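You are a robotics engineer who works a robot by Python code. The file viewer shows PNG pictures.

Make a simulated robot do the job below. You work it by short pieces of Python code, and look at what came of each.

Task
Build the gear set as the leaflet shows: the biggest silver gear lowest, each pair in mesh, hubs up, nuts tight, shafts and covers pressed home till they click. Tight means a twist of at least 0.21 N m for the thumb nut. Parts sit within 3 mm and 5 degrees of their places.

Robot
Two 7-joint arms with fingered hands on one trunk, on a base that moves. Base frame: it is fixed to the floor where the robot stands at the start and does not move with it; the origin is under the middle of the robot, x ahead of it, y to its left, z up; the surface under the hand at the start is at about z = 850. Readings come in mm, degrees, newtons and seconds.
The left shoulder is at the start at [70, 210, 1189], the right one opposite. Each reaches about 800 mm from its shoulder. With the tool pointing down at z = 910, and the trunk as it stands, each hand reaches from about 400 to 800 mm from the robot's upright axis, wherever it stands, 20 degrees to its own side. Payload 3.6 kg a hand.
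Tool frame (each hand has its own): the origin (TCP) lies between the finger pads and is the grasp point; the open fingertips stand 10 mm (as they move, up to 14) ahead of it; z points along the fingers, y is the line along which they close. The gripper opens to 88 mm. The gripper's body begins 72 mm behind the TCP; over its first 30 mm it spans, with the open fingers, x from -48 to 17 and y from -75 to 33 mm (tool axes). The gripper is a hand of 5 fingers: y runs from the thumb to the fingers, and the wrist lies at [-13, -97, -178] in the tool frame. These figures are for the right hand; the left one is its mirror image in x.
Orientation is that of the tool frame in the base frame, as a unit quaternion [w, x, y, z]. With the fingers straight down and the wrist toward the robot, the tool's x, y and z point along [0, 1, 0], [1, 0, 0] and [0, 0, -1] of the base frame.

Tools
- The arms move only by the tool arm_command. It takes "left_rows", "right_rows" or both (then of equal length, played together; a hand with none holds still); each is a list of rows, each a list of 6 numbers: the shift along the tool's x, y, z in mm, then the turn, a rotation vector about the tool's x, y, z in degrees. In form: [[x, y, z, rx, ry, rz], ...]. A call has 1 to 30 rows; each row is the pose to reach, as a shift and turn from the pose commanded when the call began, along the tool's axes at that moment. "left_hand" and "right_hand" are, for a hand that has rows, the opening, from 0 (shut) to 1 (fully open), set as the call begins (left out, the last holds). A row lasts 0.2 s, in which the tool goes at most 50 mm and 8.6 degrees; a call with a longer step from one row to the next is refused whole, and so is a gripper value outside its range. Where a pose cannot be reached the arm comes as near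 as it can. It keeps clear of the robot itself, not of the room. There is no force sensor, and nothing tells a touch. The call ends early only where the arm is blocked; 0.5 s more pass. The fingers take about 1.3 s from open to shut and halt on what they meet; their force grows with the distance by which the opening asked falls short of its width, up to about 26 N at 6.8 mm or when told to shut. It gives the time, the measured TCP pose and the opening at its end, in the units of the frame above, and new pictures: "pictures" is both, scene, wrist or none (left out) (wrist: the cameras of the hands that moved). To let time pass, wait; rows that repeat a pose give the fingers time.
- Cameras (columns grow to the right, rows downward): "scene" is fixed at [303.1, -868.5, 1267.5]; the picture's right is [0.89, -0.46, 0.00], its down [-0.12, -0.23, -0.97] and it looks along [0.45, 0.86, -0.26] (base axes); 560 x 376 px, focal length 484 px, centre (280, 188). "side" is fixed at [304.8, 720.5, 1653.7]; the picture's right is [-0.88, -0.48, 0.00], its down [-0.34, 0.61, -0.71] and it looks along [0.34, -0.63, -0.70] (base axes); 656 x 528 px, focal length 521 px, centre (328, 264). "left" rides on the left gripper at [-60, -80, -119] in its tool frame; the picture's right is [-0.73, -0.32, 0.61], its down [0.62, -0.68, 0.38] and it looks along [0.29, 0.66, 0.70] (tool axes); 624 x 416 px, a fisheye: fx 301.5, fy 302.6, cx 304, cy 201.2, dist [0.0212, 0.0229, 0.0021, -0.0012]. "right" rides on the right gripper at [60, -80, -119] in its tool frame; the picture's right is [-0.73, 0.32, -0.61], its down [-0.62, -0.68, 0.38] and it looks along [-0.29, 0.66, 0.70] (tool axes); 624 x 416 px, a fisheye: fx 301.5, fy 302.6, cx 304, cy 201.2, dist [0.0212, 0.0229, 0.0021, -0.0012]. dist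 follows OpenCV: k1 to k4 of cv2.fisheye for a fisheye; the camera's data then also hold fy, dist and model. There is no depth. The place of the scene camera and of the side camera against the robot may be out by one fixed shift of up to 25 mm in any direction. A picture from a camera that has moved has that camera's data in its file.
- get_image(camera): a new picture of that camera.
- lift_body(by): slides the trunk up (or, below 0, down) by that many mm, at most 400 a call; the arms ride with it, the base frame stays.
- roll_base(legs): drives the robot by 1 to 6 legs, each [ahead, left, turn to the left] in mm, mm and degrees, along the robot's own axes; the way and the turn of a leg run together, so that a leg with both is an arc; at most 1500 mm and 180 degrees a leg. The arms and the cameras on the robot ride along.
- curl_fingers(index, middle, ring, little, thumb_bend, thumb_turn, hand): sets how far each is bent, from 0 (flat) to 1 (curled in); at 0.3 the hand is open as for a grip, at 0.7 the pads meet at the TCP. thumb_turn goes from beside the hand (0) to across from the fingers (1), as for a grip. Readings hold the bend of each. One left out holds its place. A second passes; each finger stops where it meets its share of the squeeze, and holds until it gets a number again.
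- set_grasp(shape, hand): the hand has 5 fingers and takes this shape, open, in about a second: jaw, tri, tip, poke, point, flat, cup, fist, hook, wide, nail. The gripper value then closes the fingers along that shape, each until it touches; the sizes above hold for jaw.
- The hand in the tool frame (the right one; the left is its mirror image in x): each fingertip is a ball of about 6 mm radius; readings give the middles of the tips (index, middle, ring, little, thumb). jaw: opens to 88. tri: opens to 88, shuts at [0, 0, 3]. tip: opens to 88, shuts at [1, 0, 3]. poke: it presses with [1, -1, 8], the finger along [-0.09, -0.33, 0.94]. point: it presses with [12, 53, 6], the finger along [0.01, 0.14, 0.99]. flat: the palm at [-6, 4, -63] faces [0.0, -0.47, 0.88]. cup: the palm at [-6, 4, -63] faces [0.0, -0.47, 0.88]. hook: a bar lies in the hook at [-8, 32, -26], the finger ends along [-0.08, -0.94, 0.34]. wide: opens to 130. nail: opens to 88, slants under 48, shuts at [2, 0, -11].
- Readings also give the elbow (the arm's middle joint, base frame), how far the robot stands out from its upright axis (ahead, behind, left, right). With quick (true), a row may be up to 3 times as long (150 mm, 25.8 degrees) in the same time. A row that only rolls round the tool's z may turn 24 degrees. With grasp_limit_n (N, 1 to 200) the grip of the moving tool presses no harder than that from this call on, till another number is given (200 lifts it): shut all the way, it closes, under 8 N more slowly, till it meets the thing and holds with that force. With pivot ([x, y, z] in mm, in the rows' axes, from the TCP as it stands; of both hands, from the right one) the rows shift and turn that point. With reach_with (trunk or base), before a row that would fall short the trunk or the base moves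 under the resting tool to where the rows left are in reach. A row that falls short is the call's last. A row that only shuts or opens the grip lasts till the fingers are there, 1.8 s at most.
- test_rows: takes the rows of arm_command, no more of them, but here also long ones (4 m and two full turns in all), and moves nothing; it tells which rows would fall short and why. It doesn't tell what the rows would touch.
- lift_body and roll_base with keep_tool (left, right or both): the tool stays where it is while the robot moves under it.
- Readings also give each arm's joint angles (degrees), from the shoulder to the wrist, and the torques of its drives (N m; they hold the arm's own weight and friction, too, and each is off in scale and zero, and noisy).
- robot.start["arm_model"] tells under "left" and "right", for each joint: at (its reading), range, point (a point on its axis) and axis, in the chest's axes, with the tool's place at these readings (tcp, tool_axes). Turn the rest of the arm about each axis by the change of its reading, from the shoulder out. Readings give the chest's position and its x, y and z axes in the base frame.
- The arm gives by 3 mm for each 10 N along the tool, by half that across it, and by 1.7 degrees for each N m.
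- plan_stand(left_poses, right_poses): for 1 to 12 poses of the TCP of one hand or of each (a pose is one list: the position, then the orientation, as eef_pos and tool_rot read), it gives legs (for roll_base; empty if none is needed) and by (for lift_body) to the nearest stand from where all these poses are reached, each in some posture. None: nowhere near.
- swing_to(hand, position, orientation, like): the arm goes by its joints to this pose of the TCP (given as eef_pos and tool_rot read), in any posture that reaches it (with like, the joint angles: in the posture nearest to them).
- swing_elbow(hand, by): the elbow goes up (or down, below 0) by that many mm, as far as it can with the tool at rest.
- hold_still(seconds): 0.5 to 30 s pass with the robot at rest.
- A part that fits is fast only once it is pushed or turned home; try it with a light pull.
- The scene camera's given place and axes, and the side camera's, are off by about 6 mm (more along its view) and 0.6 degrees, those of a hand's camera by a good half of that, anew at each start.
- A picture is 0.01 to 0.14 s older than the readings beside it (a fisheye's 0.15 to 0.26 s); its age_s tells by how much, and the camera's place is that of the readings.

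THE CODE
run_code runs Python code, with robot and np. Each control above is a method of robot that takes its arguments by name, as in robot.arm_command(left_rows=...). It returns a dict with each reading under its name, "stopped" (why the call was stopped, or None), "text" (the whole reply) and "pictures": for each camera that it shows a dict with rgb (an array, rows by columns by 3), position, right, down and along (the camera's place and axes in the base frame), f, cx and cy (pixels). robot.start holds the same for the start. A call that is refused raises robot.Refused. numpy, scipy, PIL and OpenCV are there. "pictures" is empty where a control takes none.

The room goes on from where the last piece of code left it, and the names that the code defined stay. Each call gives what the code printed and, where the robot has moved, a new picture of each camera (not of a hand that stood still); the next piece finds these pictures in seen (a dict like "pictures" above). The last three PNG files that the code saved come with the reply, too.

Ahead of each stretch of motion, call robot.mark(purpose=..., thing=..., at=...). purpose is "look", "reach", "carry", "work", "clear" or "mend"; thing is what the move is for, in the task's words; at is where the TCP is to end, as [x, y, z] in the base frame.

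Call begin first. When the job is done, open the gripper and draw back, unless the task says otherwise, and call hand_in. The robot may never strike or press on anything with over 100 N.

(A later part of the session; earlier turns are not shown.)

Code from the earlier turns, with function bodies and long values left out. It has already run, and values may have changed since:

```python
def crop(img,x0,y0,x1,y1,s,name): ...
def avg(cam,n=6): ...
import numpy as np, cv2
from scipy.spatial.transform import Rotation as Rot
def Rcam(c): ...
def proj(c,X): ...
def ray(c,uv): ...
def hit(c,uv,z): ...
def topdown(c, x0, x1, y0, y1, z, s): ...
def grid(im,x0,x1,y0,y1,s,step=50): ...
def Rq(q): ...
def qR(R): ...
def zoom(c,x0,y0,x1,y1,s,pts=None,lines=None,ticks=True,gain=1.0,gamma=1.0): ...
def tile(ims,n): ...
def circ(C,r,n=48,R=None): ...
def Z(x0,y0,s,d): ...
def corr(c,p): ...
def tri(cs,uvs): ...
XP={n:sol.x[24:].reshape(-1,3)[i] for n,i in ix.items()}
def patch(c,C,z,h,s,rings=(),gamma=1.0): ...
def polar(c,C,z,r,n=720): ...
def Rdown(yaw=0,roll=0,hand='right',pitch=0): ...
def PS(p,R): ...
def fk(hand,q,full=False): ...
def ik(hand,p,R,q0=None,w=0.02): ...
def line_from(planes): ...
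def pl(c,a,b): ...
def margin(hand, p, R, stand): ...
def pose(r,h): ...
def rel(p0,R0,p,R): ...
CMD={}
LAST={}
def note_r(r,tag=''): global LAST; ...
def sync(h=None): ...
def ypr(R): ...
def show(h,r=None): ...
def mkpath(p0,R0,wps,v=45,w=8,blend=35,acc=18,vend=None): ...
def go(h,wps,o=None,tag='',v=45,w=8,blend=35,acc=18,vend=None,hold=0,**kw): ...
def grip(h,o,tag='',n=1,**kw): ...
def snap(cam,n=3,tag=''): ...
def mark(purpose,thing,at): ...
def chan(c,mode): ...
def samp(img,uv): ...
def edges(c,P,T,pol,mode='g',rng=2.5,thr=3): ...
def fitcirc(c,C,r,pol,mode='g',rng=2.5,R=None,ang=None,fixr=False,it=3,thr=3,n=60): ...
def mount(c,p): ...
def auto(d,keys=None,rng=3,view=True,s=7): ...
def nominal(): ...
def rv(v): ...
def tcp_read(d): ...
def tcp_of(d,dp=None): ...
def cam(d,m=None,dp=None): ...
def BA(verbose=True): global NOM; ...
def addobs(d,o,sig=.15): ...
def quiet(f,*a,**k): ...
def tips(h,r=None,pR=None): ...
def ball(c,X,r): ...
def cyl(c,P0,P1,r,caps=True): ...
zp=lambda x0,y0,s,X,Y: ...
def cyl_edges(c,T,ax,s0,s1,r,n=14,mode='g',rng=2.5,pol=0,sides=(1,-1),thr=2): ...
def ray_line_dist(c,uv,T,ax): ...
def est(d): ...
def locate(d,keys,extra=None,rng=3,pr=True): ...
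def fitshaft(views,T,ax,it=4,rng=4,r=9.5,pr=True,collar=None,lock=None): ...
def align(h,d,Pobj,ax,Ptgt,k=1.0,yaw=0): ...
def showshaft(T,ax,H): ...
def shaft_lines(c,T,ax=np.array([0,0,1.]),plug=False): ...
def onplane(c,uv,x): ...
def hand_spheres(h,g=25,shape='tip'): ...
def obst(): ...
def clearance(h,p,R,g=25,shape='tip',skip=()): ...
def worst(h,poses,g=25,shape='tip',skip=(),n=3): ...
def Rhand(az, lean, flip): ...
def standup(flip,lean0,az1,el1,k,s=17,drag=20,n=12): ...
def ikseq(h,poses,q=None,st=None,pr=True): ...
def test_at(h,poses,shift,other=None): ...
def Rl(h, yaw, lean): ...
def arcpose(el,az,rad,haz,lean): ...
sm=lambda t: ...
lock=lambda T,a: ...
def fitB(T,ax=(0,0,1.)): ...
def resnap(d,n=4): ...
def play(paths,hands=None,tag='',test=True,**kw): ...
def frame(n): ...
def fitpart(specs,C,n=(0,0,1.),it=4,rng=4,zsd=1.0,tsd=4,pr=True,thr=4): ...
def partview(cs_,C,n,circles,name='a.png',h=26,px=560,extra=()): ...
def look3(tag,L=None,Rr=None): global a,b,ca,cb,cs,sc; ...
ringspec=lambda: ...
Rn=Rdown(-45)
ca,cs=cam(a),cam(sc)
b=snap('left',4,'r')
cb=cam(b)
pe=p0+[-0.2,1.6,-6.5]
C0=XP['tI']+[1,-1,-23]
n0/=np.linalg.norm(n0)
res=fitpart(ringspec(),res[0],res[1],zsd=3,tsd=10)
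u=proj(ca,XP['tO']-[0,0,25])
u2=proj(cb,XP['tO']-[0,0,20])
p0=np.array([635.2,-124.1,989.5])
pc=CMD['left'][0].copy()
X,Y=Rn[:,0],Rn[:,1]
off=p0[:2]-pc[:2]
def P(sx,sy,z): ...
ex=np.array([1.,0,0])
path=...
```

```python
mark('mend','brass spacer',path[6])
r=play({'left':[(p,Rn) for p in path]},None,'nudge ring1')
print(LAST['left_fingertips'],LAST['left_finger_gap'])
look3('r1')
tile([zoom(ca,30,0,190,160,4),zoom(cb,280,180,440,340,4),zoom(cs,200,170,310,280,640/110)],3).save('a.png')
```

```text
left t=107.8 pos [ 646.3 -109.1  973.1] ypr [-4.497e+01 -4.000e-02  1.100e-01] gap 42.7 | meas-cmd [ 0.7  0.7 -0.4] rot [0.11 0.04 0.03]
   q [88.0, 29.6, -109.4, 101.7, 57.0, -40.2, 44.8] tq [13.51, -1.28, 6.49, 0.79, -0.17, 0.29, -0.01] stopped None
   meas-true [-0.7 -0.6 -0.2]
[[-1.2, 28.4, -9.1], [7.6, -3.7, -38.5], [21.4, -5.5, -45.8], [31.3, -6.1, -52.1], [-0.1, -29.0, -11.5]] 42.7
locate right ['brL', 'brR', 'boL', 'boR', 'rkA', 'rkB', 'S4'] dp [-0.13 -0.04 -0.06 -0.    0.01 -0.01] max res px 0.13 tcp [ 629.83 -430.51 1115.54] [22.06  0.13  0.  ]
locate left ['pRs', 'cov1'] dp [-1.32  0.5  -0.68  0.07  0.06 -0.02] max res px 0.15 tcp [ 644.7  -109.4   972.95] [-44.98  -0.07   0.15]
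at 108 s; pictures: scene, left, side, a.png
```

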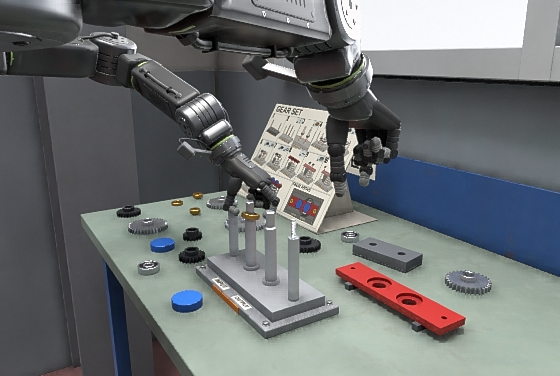

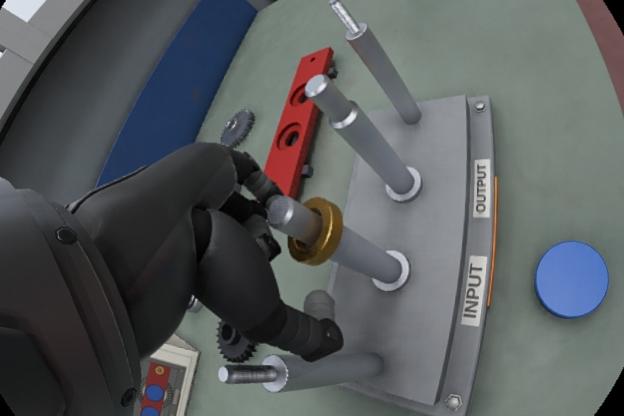

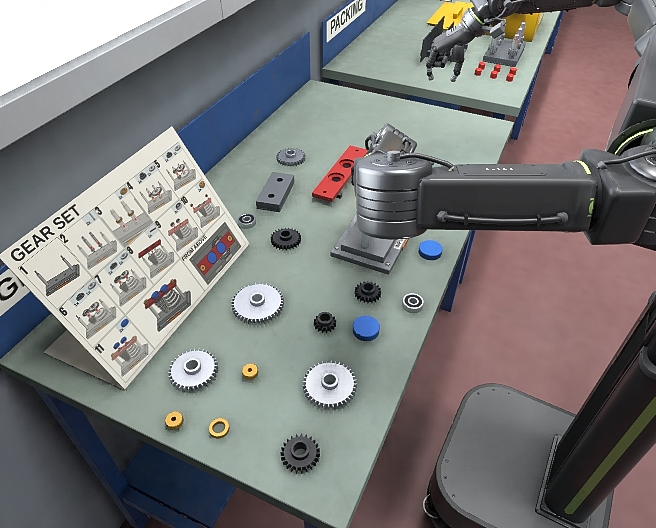

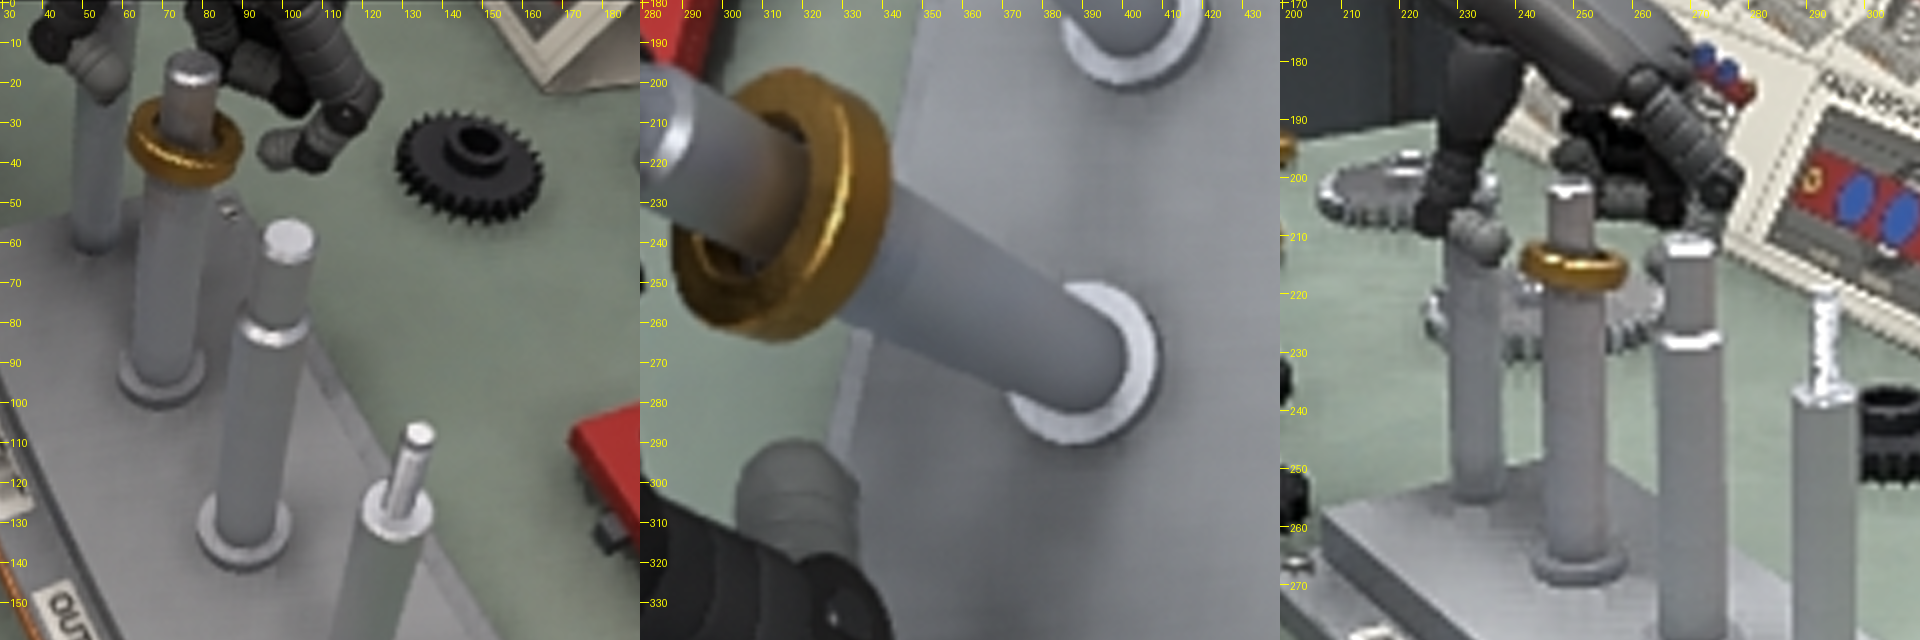

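```python
res=fitpart(ringspec(),res[0],res[1],zsd=3,tsd=10); print(res[0]-XP['tI'],res[1])
T=tips('left',pR=tcp_of(b)); print(np.round(T-XP['tI'],1))
def v(c,h,px=620):
    u=proj(c,res[0]); 
    return zoom(c,int(u[0])-h,int(u[1])-h,int(u[0])+h,int(u[1])+h,px/2/h,lines=[ball(c,T[0],6),ball(c,T[4],6),proj(c,circ(res[0],16.4,R=align(np.array([0,0,1.]),res[1]) if False else None))])
tile([v(ca,40),v(cs,28),v(cb,70)],3).save('a.png')
```

```text
part [ 639.64 -123.01  987.9 ] tilt [12.12  1.85] inliers [39, 39, 26, 25, 38, 29, 22] bias [ 0.02 -0.55 -0.34  0.18  0.11  0.25 -0.48]
[  1.47946891   0.10908408 -23.66453871] [0.21157675 0.03229393 0.97682771]
[[ 25.8  -7.2 -29.6]
 [  9.3  21.6  -0.1]
 [ 17.8  32.6   7.2]
 [ 24.4  40.   13.5]
 [-14.   34.1 -27. ]]
at 108 s; pictures: a.png
```

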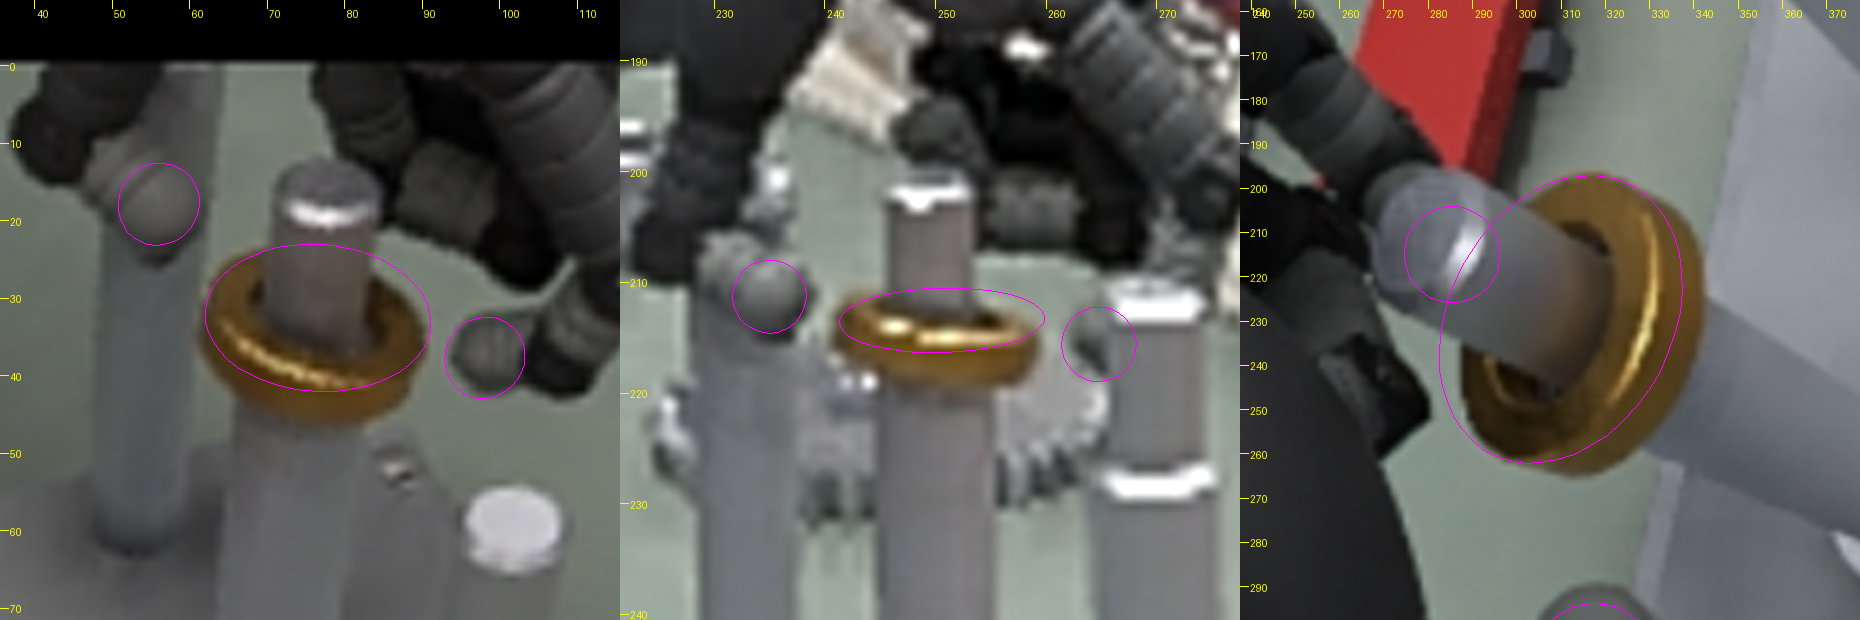

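```python
pc=CMD['left'][0].copy()
path=[pc+[-1.5,1.5,-4.5],pc+[-5,2.7,-4.5],pc+[-6.7,2.9,-3.5],pc+[-7,2.9,-2.0]]
mark('mend','brass spacer',path[-1])
r=play({'left':[(p,Rn) for p in path]},None,'lift low side')
print(LAST['left_fingertips'],LAST['left_finger_gap'])
look3('r1')
res2=fitpart(ringspec(),res[0],res[1],zsd=3,tsd=10); print(res2[0]-XP['tI'],res2[1])
T=tips('left',pR=tcp_of(b)); print(np.round(T-XP['tI'],1))
def v(c,h,C,px=620):
    u=proj(c,C); 
    return zoom(c,int(u[0])-h,int(u[1])-h,int(u[0])+h,int(u[1])+h,px/2/h)
tile([v(ca,40,res[0]),v(cs,28,res[0]),v(cb,70,res[0])],3).save('a.png')
```

```text
left t=108.9 pos [ 639.1 -106.9  970.7] ypr [-4.497e+01 -4.000e-02  1.100e-01] gap 42.8 | meas-cmd [ 0.5  0.  -0.8] rot [0.11 0.04 0.03]
   q [87.4, 30.5, -109.3, 103.3, 55.2, -40.7, 46.1] tq [13.18, -0.36, 6.56, 1.35, -0.18, 0.18, 0.04] stopped None
   meas-true [-0.9 -1.3 -0.6]
[[-1.2, 28.4, -9.1], [7.6, -3.7, -38.5], [21.4, -5.5, -45.8], [31.3, -6.1, -52.1], [-0.1, -29.0, -11.5]] 42.8
locate right ['brL', 'brR', 'boL', 'boR', 'rkA', 'rkB', 'S4'] dp [-0.16  0.05  0.02  0.02  0.01  0.01] max res px 0.16 tcp [ 629.93 -430.51 1115.47] [22.08  0.13  0.03]
locate left ['pRs', 'cov1'] dp [ 0.3   0.38 -0.42  0.03  0.01  0.04] max res px 0.15 tcp [ 639.23 -106.77  970.2 ] [-4.488e+01 -3.000e-02  1.400e-01]
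part [ 638.35 -122.99  983.17] tilt [-3.01  2.93] inliers [56, 27, 24, 22, 10, 28, 20] bias [-0.42  0.98 -0.53  0.21  0.76  0.04 -0.07]
[  0.18338759   0.12841677 -28.39364046] [-0.05248792  0.05119513  0.99730842]
[[ 20.3  -4.6 -32.3]
 [  3.8  24.3  -2.8]
 [ 12.3  35.3   4.5]
 [ 18.9  42.7  10.8]
 [-19.6  36.7 -29.8]]
at 109 s; pictures: scene, left, side, a.png
```

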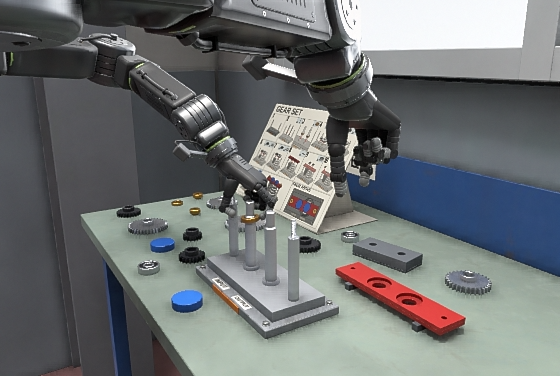

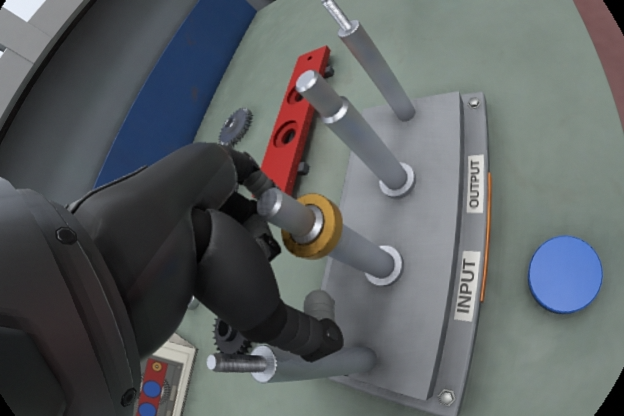

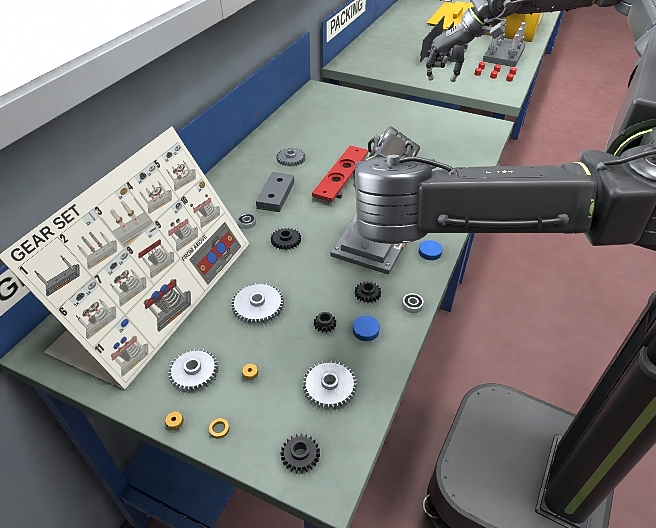

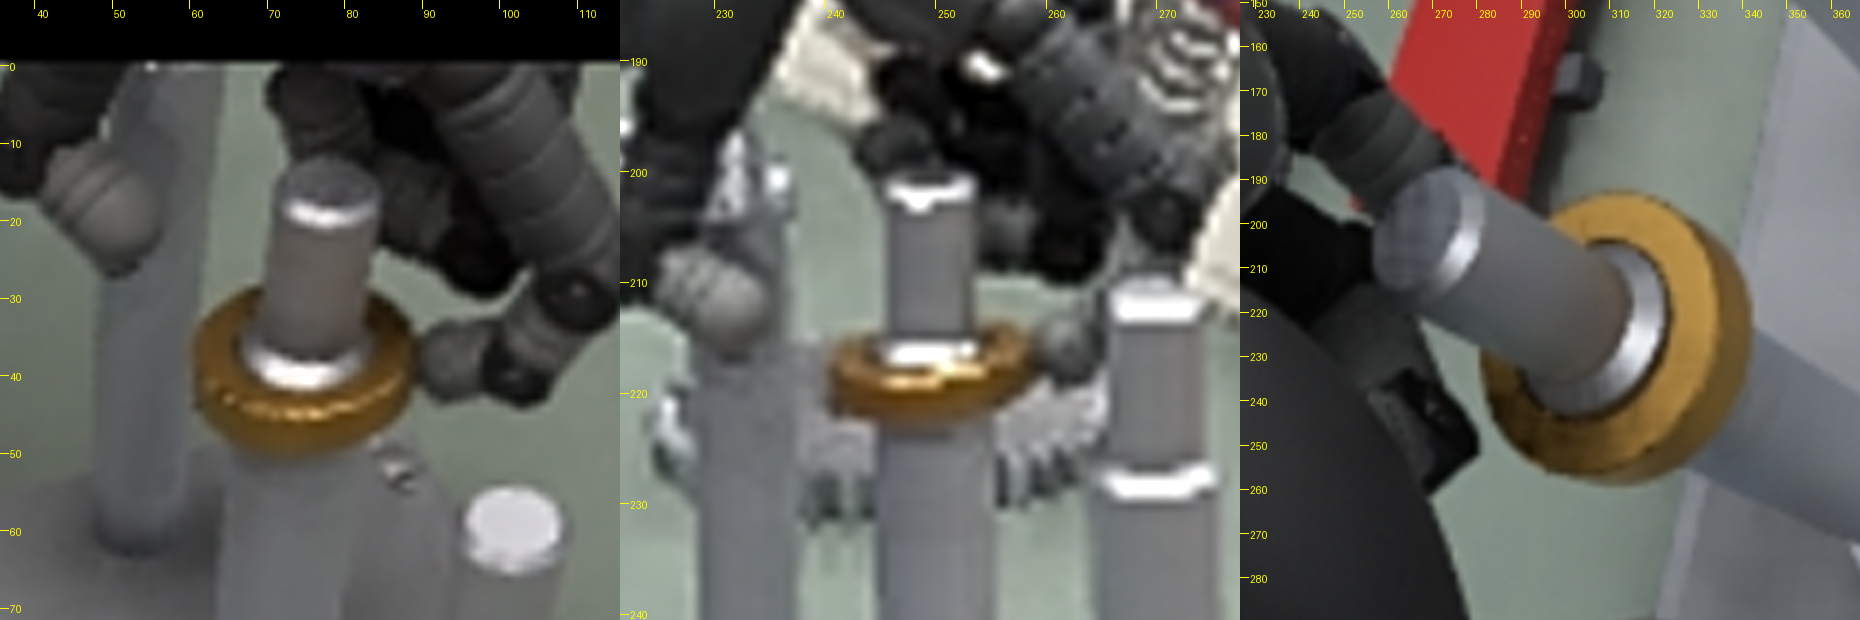

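```python
pc=CMD['left'][0].copy()
path=[pc+[3,-1,-2.5],pc+[8,-2,-3],pc+[10,-2,4],pc+[11,-1,22],pc+[12,2,48],pc+[14,12,66]]
mark('clear','brass spacer',path[-1])
r=play({'left':[(p,Rn) for p in path]},None,'clear ring1')
look3('r1')
tile([zoom(ca,30,0,190,160,4),zoom(cb,320,200,480,360,4),zoom(cs,200,170,310,280,640/110)],3).save('a.png')
```

```text
left t=111.4 pos [ 652.2  -93.  1037.5] ypr [-4.497e+01  1.100e-01  4.000e-02] gap 43.6 | meas-cmd [-0.4  1.9  0. ] rot [ 0.04 -0.11  0.03]
   q [97.1, 33.2, -108.1, 105.0, 69.3, -42.9, 38.3] tq [12.48, -1.47, 6.47, 0.03, -0.17, 0.32, -0.02] stopped None
   meas-true [-1.8  0.6  0.2]
locate right ['brL', 'brR', 'boL', 'boR', 'rkA', 'rkB', 'S4'] dp [-0.17  0.03 -0.04  0.    0.01  0.01] max res px 0.26 tcp [ 629.74 -430.34 1115.5 ] [2.208e+01 1.400e-01 1.000e-02]
locate left ['pRs', 'cov1', 'brL', 'tI'] dp [-0.41 -0.09 -0.3   0.    0.08  0.02] max res px 0.11 tcp [ 651.56  -93.83 1037.26] [-4.491e+01 -1.000e-02  7.000e-02]
at 111 s; pictures: scene, left, side, a.png
```

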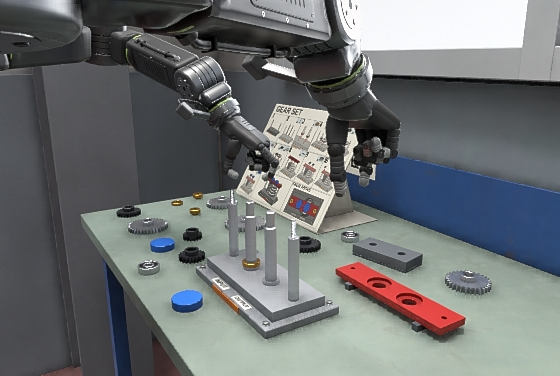

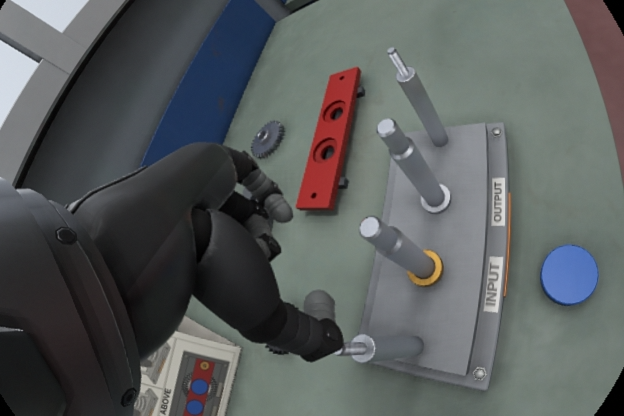

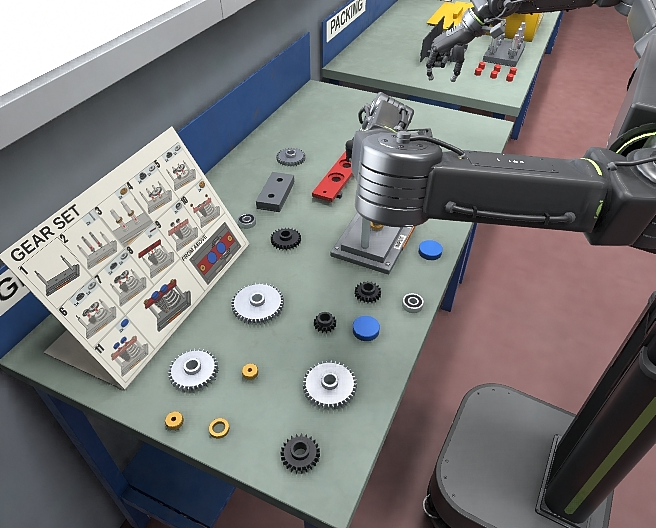

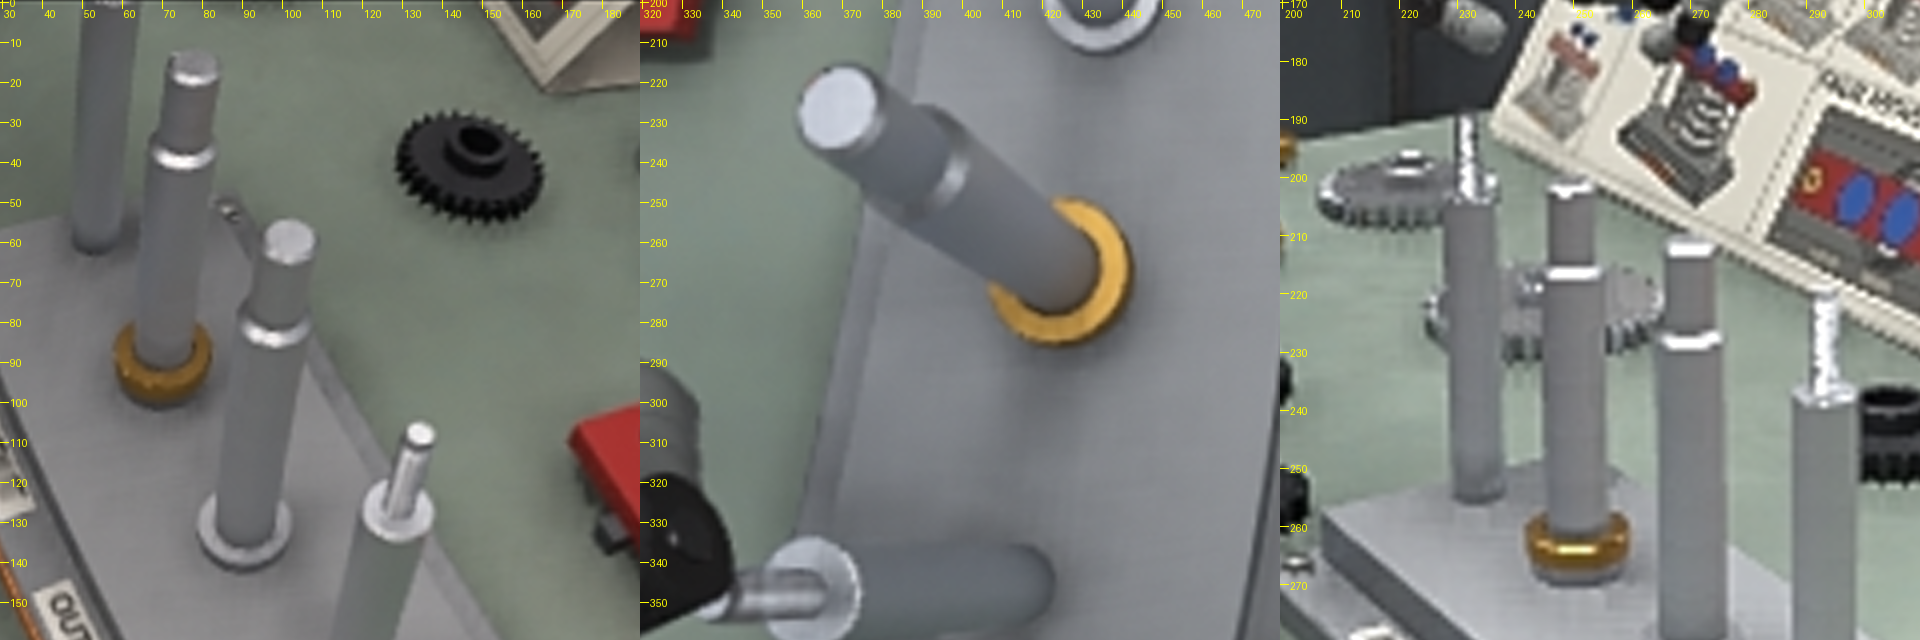

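```python
est(b)
for yaw in [-20,-5,10,30]:
    R2=Rdown(yaw); p=XP['ring2']*[1,1,0]+[0,0,848]
    print(yaw); 
    try: out=ikseq('left',[(np.array([660,150,1010.]),Rdown((yaw-45)/2)),(p+[0,0,30],R2),(p,R2)])
    except Exception as e: print(e)
print({k:(v['range'] if isinstance(v,dict) and 'range' in v else None) for k,v in enumerate(robot.start['arm_model']['left']['joints'])} if 'joints' in robot.start['arm_model']['left'] else robot.start['arm_model']['left'].keys())
```

```text
-20
    [ 660.  150. 1010.] [  95.   65. -111.  104.   82.  -37.   10.] err 0.0 margin 36.0 elbow [ 349.  364. 1272.] wrist [ 585.  213. 1188.]
    [663. 436. 878.] [ 55.  61. -77.  41. 130. -43. -65.] err 0.1 margin 34.0 elbow [ 341.  352. 1175.] wrist [ 576.  481. 1056.]
    [663. 436. 848.] [ 52.  55. -75.  31. 133. -44. -72.] err 0.0 margin 29.0 elbow [ 358.  332. 1153.] wrist [ 576.  481. 1026.]
-5
    [ 660.  150. 1010.] [  97.   65. -113.  107.   72.  -38.   26.] err 0.0 margin 34.0 elbow [ 350.  364. 1275.] wrist [ 578.  202. 1188.]
    [663. 436. 878.] [ 58.  67. -86.  54. 119. -28. -37.] err 0.1 margin 45.0 elbow [ 324.  366. 1191.] wrist [ 567.  457. 1056.]
    [663. 436. 848.] [ 53.  62. -82.  48. 124. -28. -44.] err 0.0 margin 40.0 elbow [ 334.  354. 1170.] wrist [ 567.  457. 1026.]
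10
    [ 660.  150. 1010.] [  96.   65. -113.  109.   63.  -42.   40.] err 0.0 margin 34.0 elbow [ 351.  363. 1274.] wrist [ 571.  191. 1188.]
    [663. 436. 878.] [  70.   68. -106.   63.   95.  -19.    6.] err 0.1 margin 41.0 elbow [ 326.  371. 1214.] wrist [ 565.  431. 1056.]
    [663. 436. 848.] [  64.   65. -103.   57.  102.  -17.   -0.] err 0.0 margin 44.0 elbow [ 336.  361. 1194.] wrist [ 565.  431. 1026.]
30
    [ 660.  150. 1010.] [  95.   64. -111.  111.   55.  -48.   56.] err 0.0 margin 33.0 elbow [ 355.  361. 1272.] wrist [ 566.  175. 1188.]
    [663. 436. 878.] [  77.   67. -115.   69.   58.  -27.   63.] err 0.0 margin 32.0 elbow [ 335.  368. 1224.] wrist [ 572.  398. 1056.]
    [663. 436. 848.] [  72.   63. -115.   63.   57.  -23.   66.] err 0.0 margin 32.0 elbow [ 347.  359. 1208.] wrist [ 572.  398. 1026.]
dict_keys(['at', 'range', 'point', 'axis', 'slides', 'tcp', 'tool_axes'])
at 111 s; pictures: none, as the robot has not moved
```

```python
R2=Rdown(0); mid=np.array([-0.6,-0.5,0])
p=XP['ring2']-R2@mid; p[2]=870
mark('reach','brass spacer',p*[1,1,0]+[0,0,847.5])
r=go('left',[(np.array([655,20,1035.]),Rdown(-36)),(np.array([660,330,950.]),Rdown(-8)),(p+[0,-5,30],R2),(p,R2)],None,'to ring2',v=45,acc=14,blend=60)
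b=snap('left',4,'r2'); locate(b,['ring2','nut1','nut2','S3','B3','S2','S1']); cb=cam(b)
print(LAST['left_fingertips'])
f=fitcirc(cb,XP['ring2'],10.2,1,'brass',4); pt,Rt=tcp_of(b); print(f['C'],Rt.T@(f['C']-pt))
```

```text
left t=116.0 pos [665.8 435.6 870.3] ypr [-0.08  0.    0.16] gap 43.2 | meas-cmd [ 2.8 -0.7  0.3] rot [ 0.16  0.   -0.08]
   q [68.5, 66.4, -106.1, 56.3, 126.4, -20.7, -31.6] tq [9.54, 3.78, 4.5, -0.46, -0.02, 0.26, 0.06] stopped None
   meas-true [ 0.3 -0.9  0.2]
locate left ['ring2', 'nut1', 'S3'] dp [-1.09  1.   -0.55  0.03  0.05 -0.04] max res px 0.25 tcp [664.69 436.65 869.55] [-0.17 -0.03  0.2 ]
[[-1.1, 27.5, -10.8], [7.6, -3.7, -38.5], [21.4, -5.5, -45.8], [31.3, -6.1, -52.1], [-0.7, -28.4, -11.4]]
[662.5773856  435.63602162 858.30887148] [-1.05907036 -2.09874843 11.23883942]
at 116 s; pictures: scene, left, side
```

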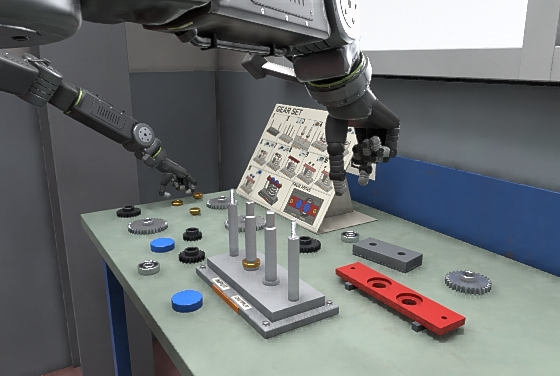

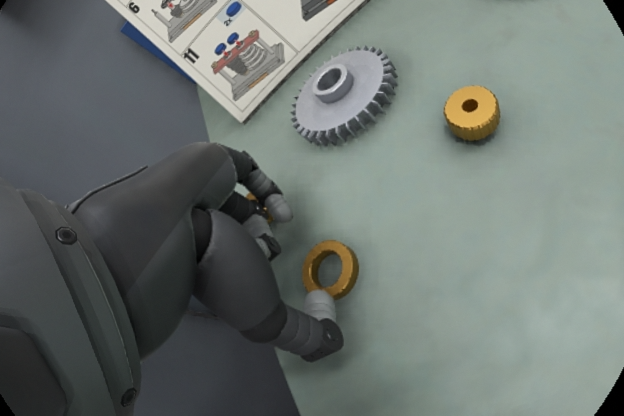

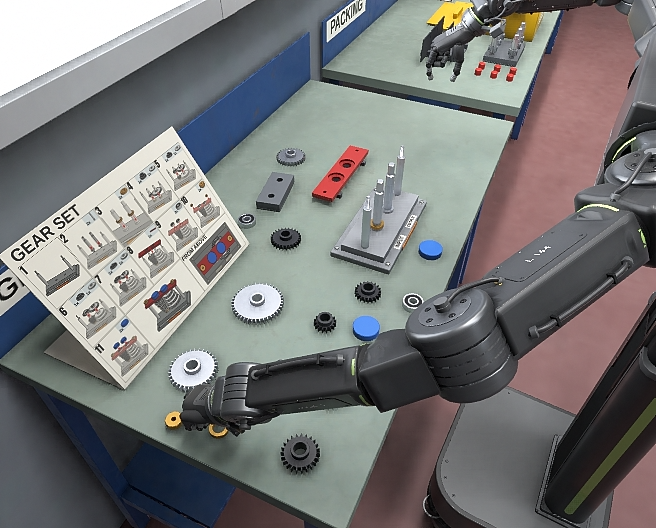

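```python
est(b); CMD['left']=(CMD['left'][0]*[1,1,0]+[0,0,869.7],CMD['left'][1])
p=f['C']-R2@np.array([-0.8,0,0]); p[2]=847.6
r=go('left',[(p+[0,0,10],R2),(p,R2)],None,'down ring2',v=10,acc=6,blend=5)
b=snap('left',4,'r2'); locate(b,['ring2','nut1','S3']); cb=cam(b)
print(LAST['left_fingertips'])
f=fitcirc(cb,XP['ring2'],10.2,1,'brass',4); pt,Rt=tcp_of(b); print(f['C'],Rt.T@(f['C']-pt))
zoom(cb,250,190,370,330,6).save('a.png')
```

```text
left t=117.2 pos [661.  435.2 848.1] ypr [-0.16 -0.08  0.08] gap 43.2 | meas-cmd [-1.6 -1.2  0.5] rot [ 0.08  0.08 -0.16]
   q [62.9, 64.4, -101.8, 53.1, 130.1, -19.9, -36.6] tq [8.86, 4.62, 4.79, -0.81, 0.13, 0.35, -0.01] stopped None
   meas-true [-2.4 -1.1  0.1]
locate left ['ring2', 'nut1', 'S3'] dp [ 0.33  0.32  1.99 -0.02  0.01 -0.  ] max res px 0.13 tcp [661.61 435.14 849.44] [-0.19 -0.1   0.1 ]
[[-1.1, 27.5, -10.8], [7.6, -3.7, -38.5], [21.4, -5.5, -45.8], [31.3, -6.1, -52.1], [-0.7, -28.4, -11.4]]
[662.52059066 435.63061358 858.30887148] [ 0.51215291  0.89530419 -8.87226365]
at 117 s; pictures: scene, left, side, a.png
```

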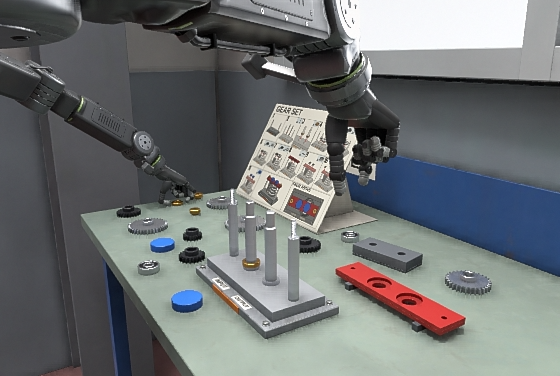

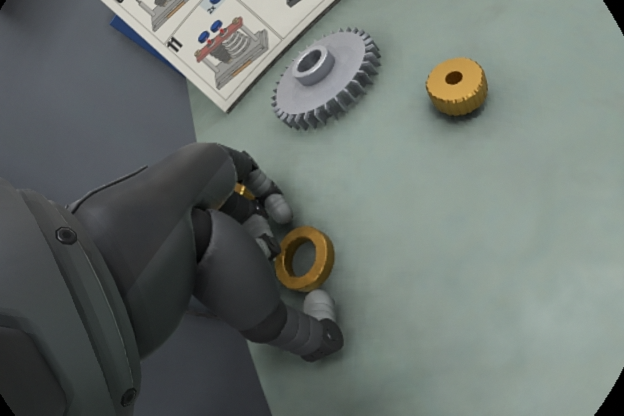

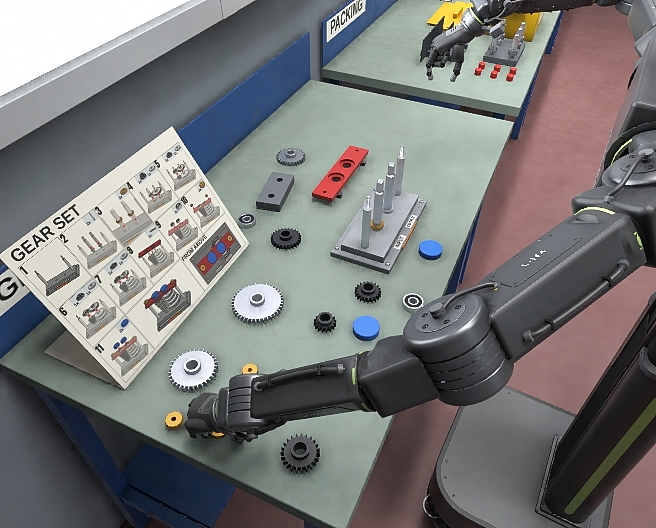

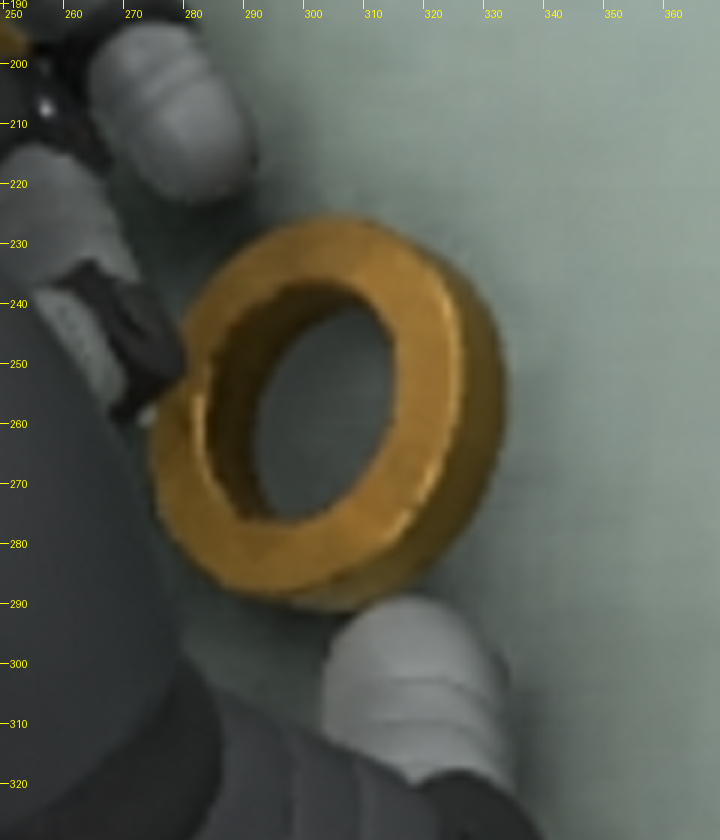

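```python
p=CMD['left'][0]+R2@np.array([1.6,0.9,0.9])
r=go('left',[(p,R2)],0.0,'shut ring2',hold=4,grasp_limit_n=5)
print(LAST['left_fingertips'],LAST['left_finger_gap'])
b=snap('left',4,'r2'); locate(b,['nut1','S3']); cb=cam(b)
f=fitcirc(cb,XP['ring2'],10.2,1,'brass',4); pt,Rt=tcp_of(b); RT=Rt.T@(f['C']-pt); print(f['C'],RT)
im1=zoom(cb,250,190,370,330,6)
if 24<LAST['left_finger_gap']<33 and abs(RT[0])<2.5:
    mark('carry','brass spacer',XP['tO']+[0,0,-25])
    r=go('left',[(p+[0,0,30],R2)],None,'lift ring2',v=8,acc=4)
    print(LAST['left_fingertips'],LAST['left_finger_gap'])
    b=snap('left',4,'r2'); locate(b,['nut1','S3']); cb=cam(b)
tile([im1,zoom(cb,250,190,370,330,6)],2).save('a.png')
```

```text
left t=118.9 pos [662.4 436.5 847.3] ypr [-0.08  0.    0.16] gap 27.8 | meas-cmd [-1.1 -1.5  0.6] rot [ 0.16  0.   -0.08]
   q [62.5, 64.0, -101.1, 52.1, 130.5, -20.4, -37.3] tq [8.0, 4.44, 4.06, -0.9, 0.03, 0.15, -0.03] stopped None
   meas-true [-1.9 -1.4  0.2]
[[-1.3, 19.3, -9.9], [7.5, -3.0, -45.7], [21.2, -5.8, -51.8], [30.5, -6.4, -56.2], [-1.2, -21.5, -11.0]] 27.8
locate left ['nut1', 'S3'] dp [ 0.89  0.18  0.31 -0.02  0.    0.03] max res px 0.12 tcp [663.03 436.39 848.17] [-0.1  -0.01  0.1 ]
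[663.48728145 434.83415872 858.30887148] [ -1.5361711    0.46170958 -10.14293401]
left t=120.3 pos [662.3 437.2 877.2] ypr [-0.16 -0.08  0.08] gap 26.9 | meas-cmd [-1.2 -0.8  0.5] rot [ 0.08  0.08 -0.16]
   q [69.3, 68.0, -105.7, 58.5, 123.1, -21.1, -29.0] tq [9.55, 4.07, 4.97, -0.43, 0.0, 0.26, 0.07] stopped None
   meas-true [-2.  -0.7  0.1]
[[-1.5, 19.1, -11.0], [7.4, -3.0, -45.0], [20.6, -5.1, -52.8], [30.4, -4.5, -55.9], [-1.2, -21.5, -11.0]] 26.9
locate left ['nut1', 'S3'] dp [ 0.13  0.01 -1.03  0.03  0.05 -0.03] max res px 0.42 tcp [661.88 437.06 876.47] [-0.18 -0.14  0.16]
at 120 s; pictures: scene, left, side, a.png
```

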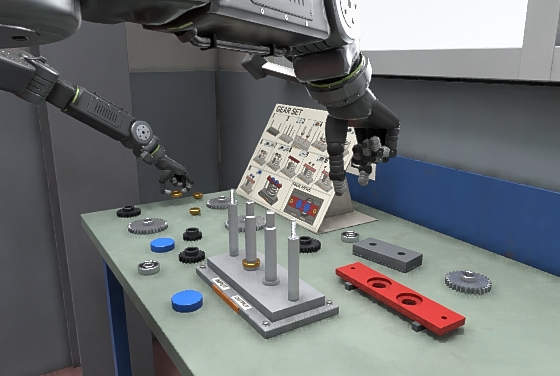

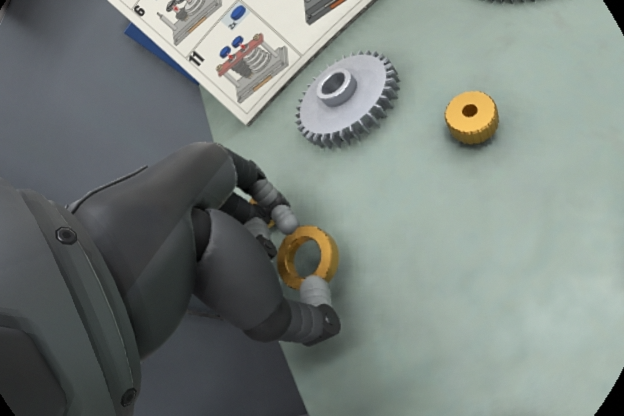

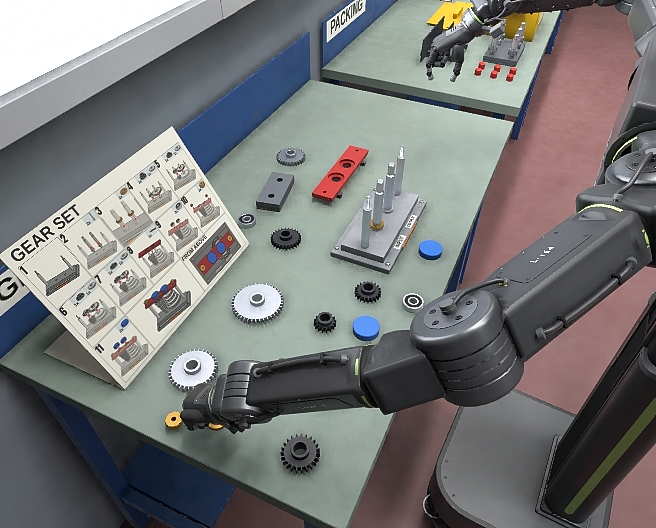

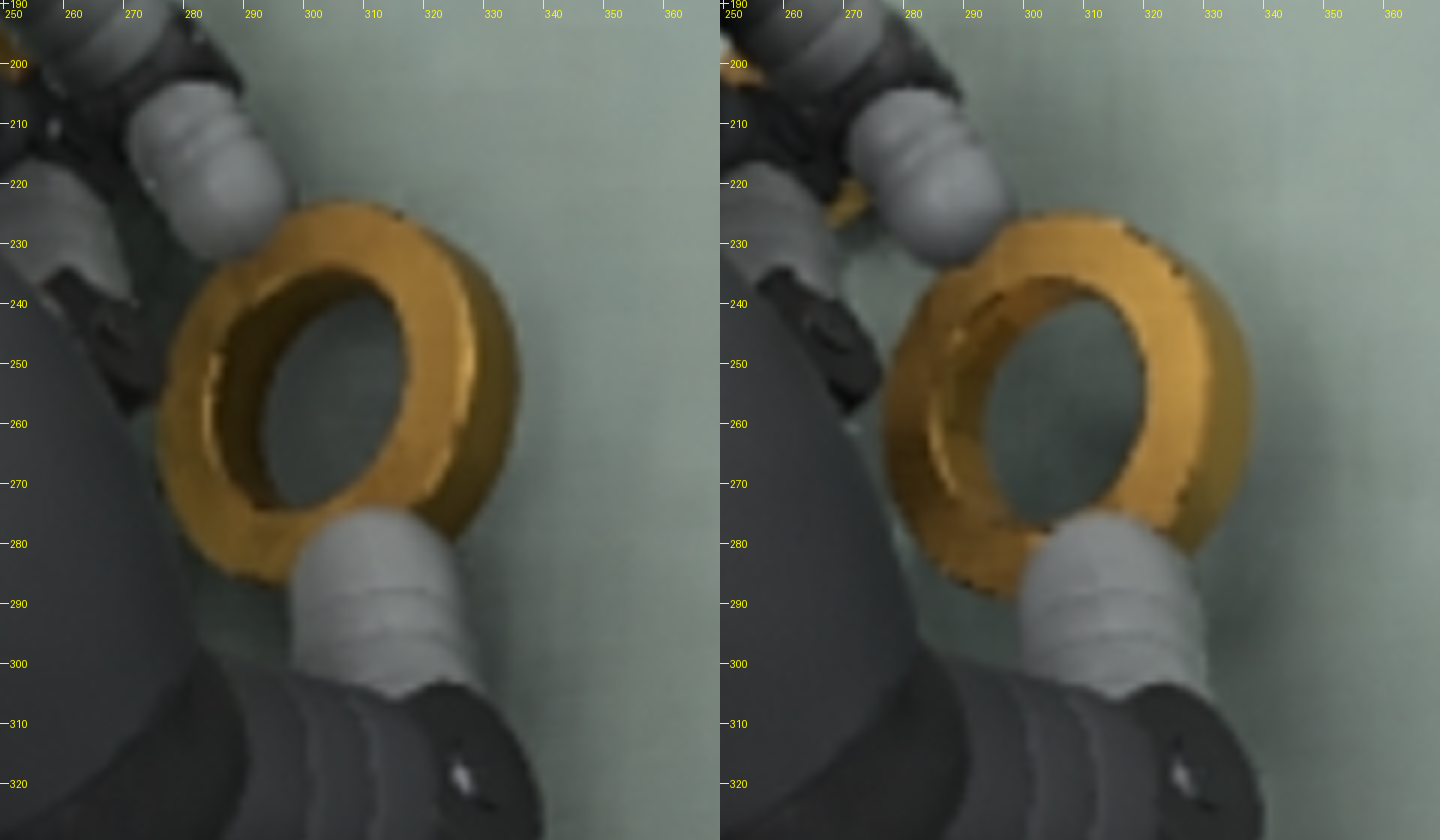

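```python
pt,Rt=tcp_of(b)
res=fitpart([(cb,16.4,0,-1,'brass',-1),(cb,10.35,0,1,'R',0),(cb,16.4,-6,-1,'brass',1),(cb,10.35,-6,1,'brass',-1)],pt+Rt@RT,zsd=3,tsd=10)
res=fitpart([(cb,16.4,0,-1,'brass',-1),(cb,10.35,0,1,'R',0),(cb,16.4,-6,-1,'brass',1),(cb,10.35,-6,1,'brass',-1)],res[0],res[1],zsd=3,tsd=10)
print(Rt.T@(res[0]-pt),Rt.T@res[1])
sc=snap('scene',4,'');cs=cam(sc)
partview([cb,cs],res[0],res[1],[(16.4,0),(10.35,0),(16.4,-6),(10.35,-6)],'a.png',h=35,px=700)
```

```text
part [661.08 435.46 885.48] tilt [-5.68 -2.04] inliers [33, 48, 18, 32] bias [-0.05 -0.04  0.07 -0.54]
part [661.09 435.48 885.43] tilt [-5.7  -2.02] inliers [33, 49, 18, 32] bias [-0.04 -0.05  0.06 -0.5 ]
[-1.5572222  -0.80943198 -8.95770294] [-0.03288346 -0.10188536 -0.99425251]
at 120 s; pictures: a.png
```

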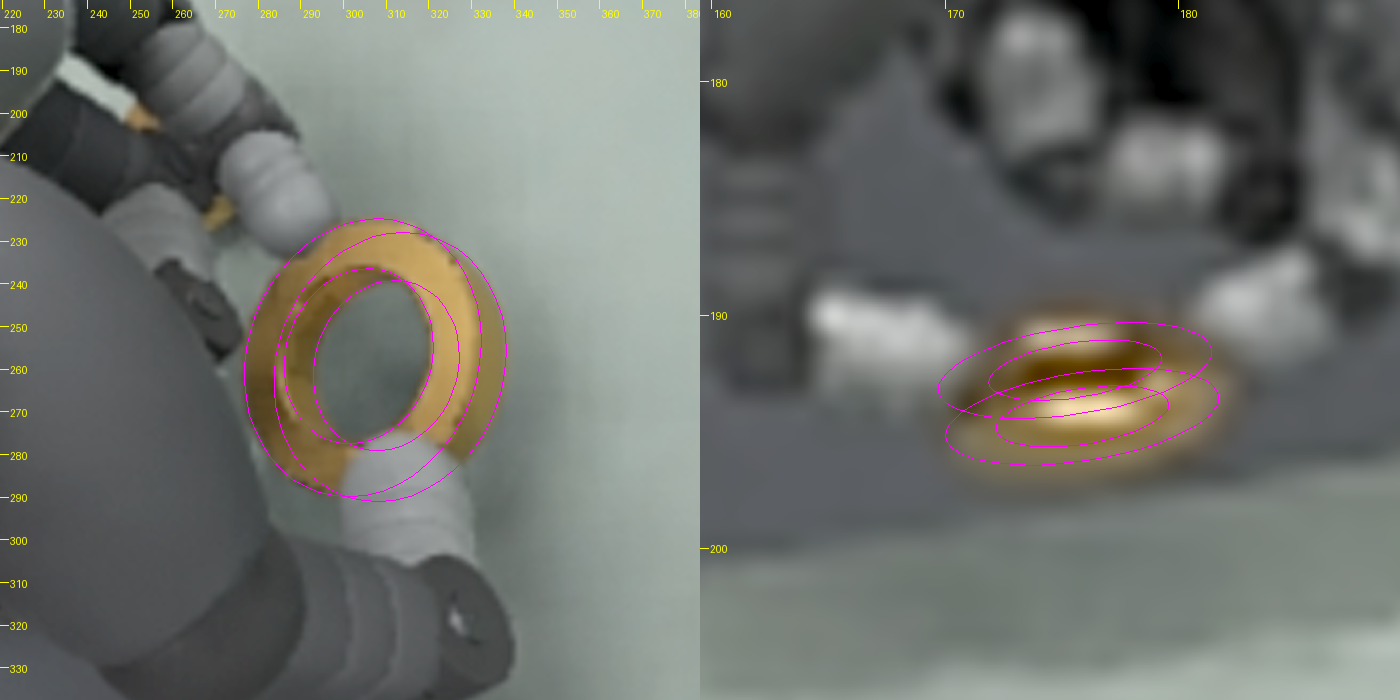

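```python
XP['ring2b']=XP.pop('ring2')
RT=Rt.T@(res[0]-pt); nT=Rt.T@res[1]
def level(R,nT):
    n=R@nT; ax=np.cross(n,[0,0,1.]); s=np.linalg.norm(ax)
    return Rot.from_rotvec(ax/s*np.arcsin(s)).as_matrix()@R if s>1e-9 else R
Rp=level(Rdown(-45),nT)
est(b); CMD['left']=(CMD['left'][0]+[0.3,0,0.7],CMD['left'][1])
tgt=XP['tO']+[0,0,15]-Rp@RT
wps=[(np.array([660,330,905.]),Rdown(-6)),(np.array([660,110,950.]),Rdown(-25)),(np.array([655,0,1040.]),level(Rdown(-38),nT)),(np.array([645,-165,1038.]),Rp),(tgt,Rp)]
r=go('left',wps,None,'carry ring2',v=34,acc=8,blend=60)
print(LAST['left_fingertips'],LAST['left_finger_gap'])
LM_L=['pRs','cov1','brL','brR','boL','boR','rkA','rkB','tI','tO']
look3('r2',L=['pRs','cov1','brL','brR','boL','boR'])
p,R=tcp_of(b); C=p+R@RT
res=fitpart(ringspec(),C,R@nT); res=fitpart(ringspec(),*res); print(res[0]-XP['tO'], R.T@(res[0]-p),R.T@res[1])
partview([cb,ca,cs],res[0],res[1],[(16.4,0),(10.35,0),(16.4,-6)],'a.png',h=45)
```

```text
left t=126.5 pos [ 644.9 -192.  1016.8] ypr [-45.09  -5.55   2.91] gap 25.4 | meas-cmd [ 1.4  0.  -0.7] rot [0.11 0.08 0.01]
   q [95.8, 13.4, -108.9, 90.6, 76.0, -45.9, 41.7] tq [13.83, -0.03, 6.6, 0.15, -0.19, 0.22, 0.02] stopped None
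   meas-true [-0.7 -0.8 -0.6]
[[-1.6, 17.7, -9.5], [7.4, -3.0, -45.0], [20.6, -5.1, -52.8], [30.4, -4.9, -57.5], [-0.9, -20.4, -11.1]] 25.4
locate right ['brL', 'brR', 'boL', 'boR', 'rkA', 'rkB', 'S4'] dp [-0.06  0.04 -0.23 -0.01  0.04 -0.02] max res px 0.18 tcp [ 629.78 -430.74 1116.46] [2.208e+01 9.000e-02 1.000e-02]
locate left ['pRs', 'cov1', 'brR', 'boR'] dp [ 0.02 -1.29  0.43 -0.06 -0.07 -0.02] max res px 0.28 tcp [ 644.72 -193.37 1017.07] [-45.16  -5.47   2.88]
part [ 643.73 -195.83 1021.83] tilt [-12.28 -22.11] inliers [44, 52, 33, 29, 72, 19, 27] bias [-0.25  0.68 -0.48 -0.68  0.28 -0.56 -0.4 ]
part [ 643.73 -195.84 1021.83] tilt [-12.16 -22.13] inliers [46, 52, 33, 29, 72, 19, 27] bias [-0.25  0.7  -0.46 -0.68  0.27 -0.58 -0.4 ]
[ 1.05385815 -2.84571246 10.27166042] [-2.59596377  0.55219044 -4.75619341] [-0.45174658  0.03116912 -0.89160166]
at 126 s; pictures: scene, left, side, a.png
```

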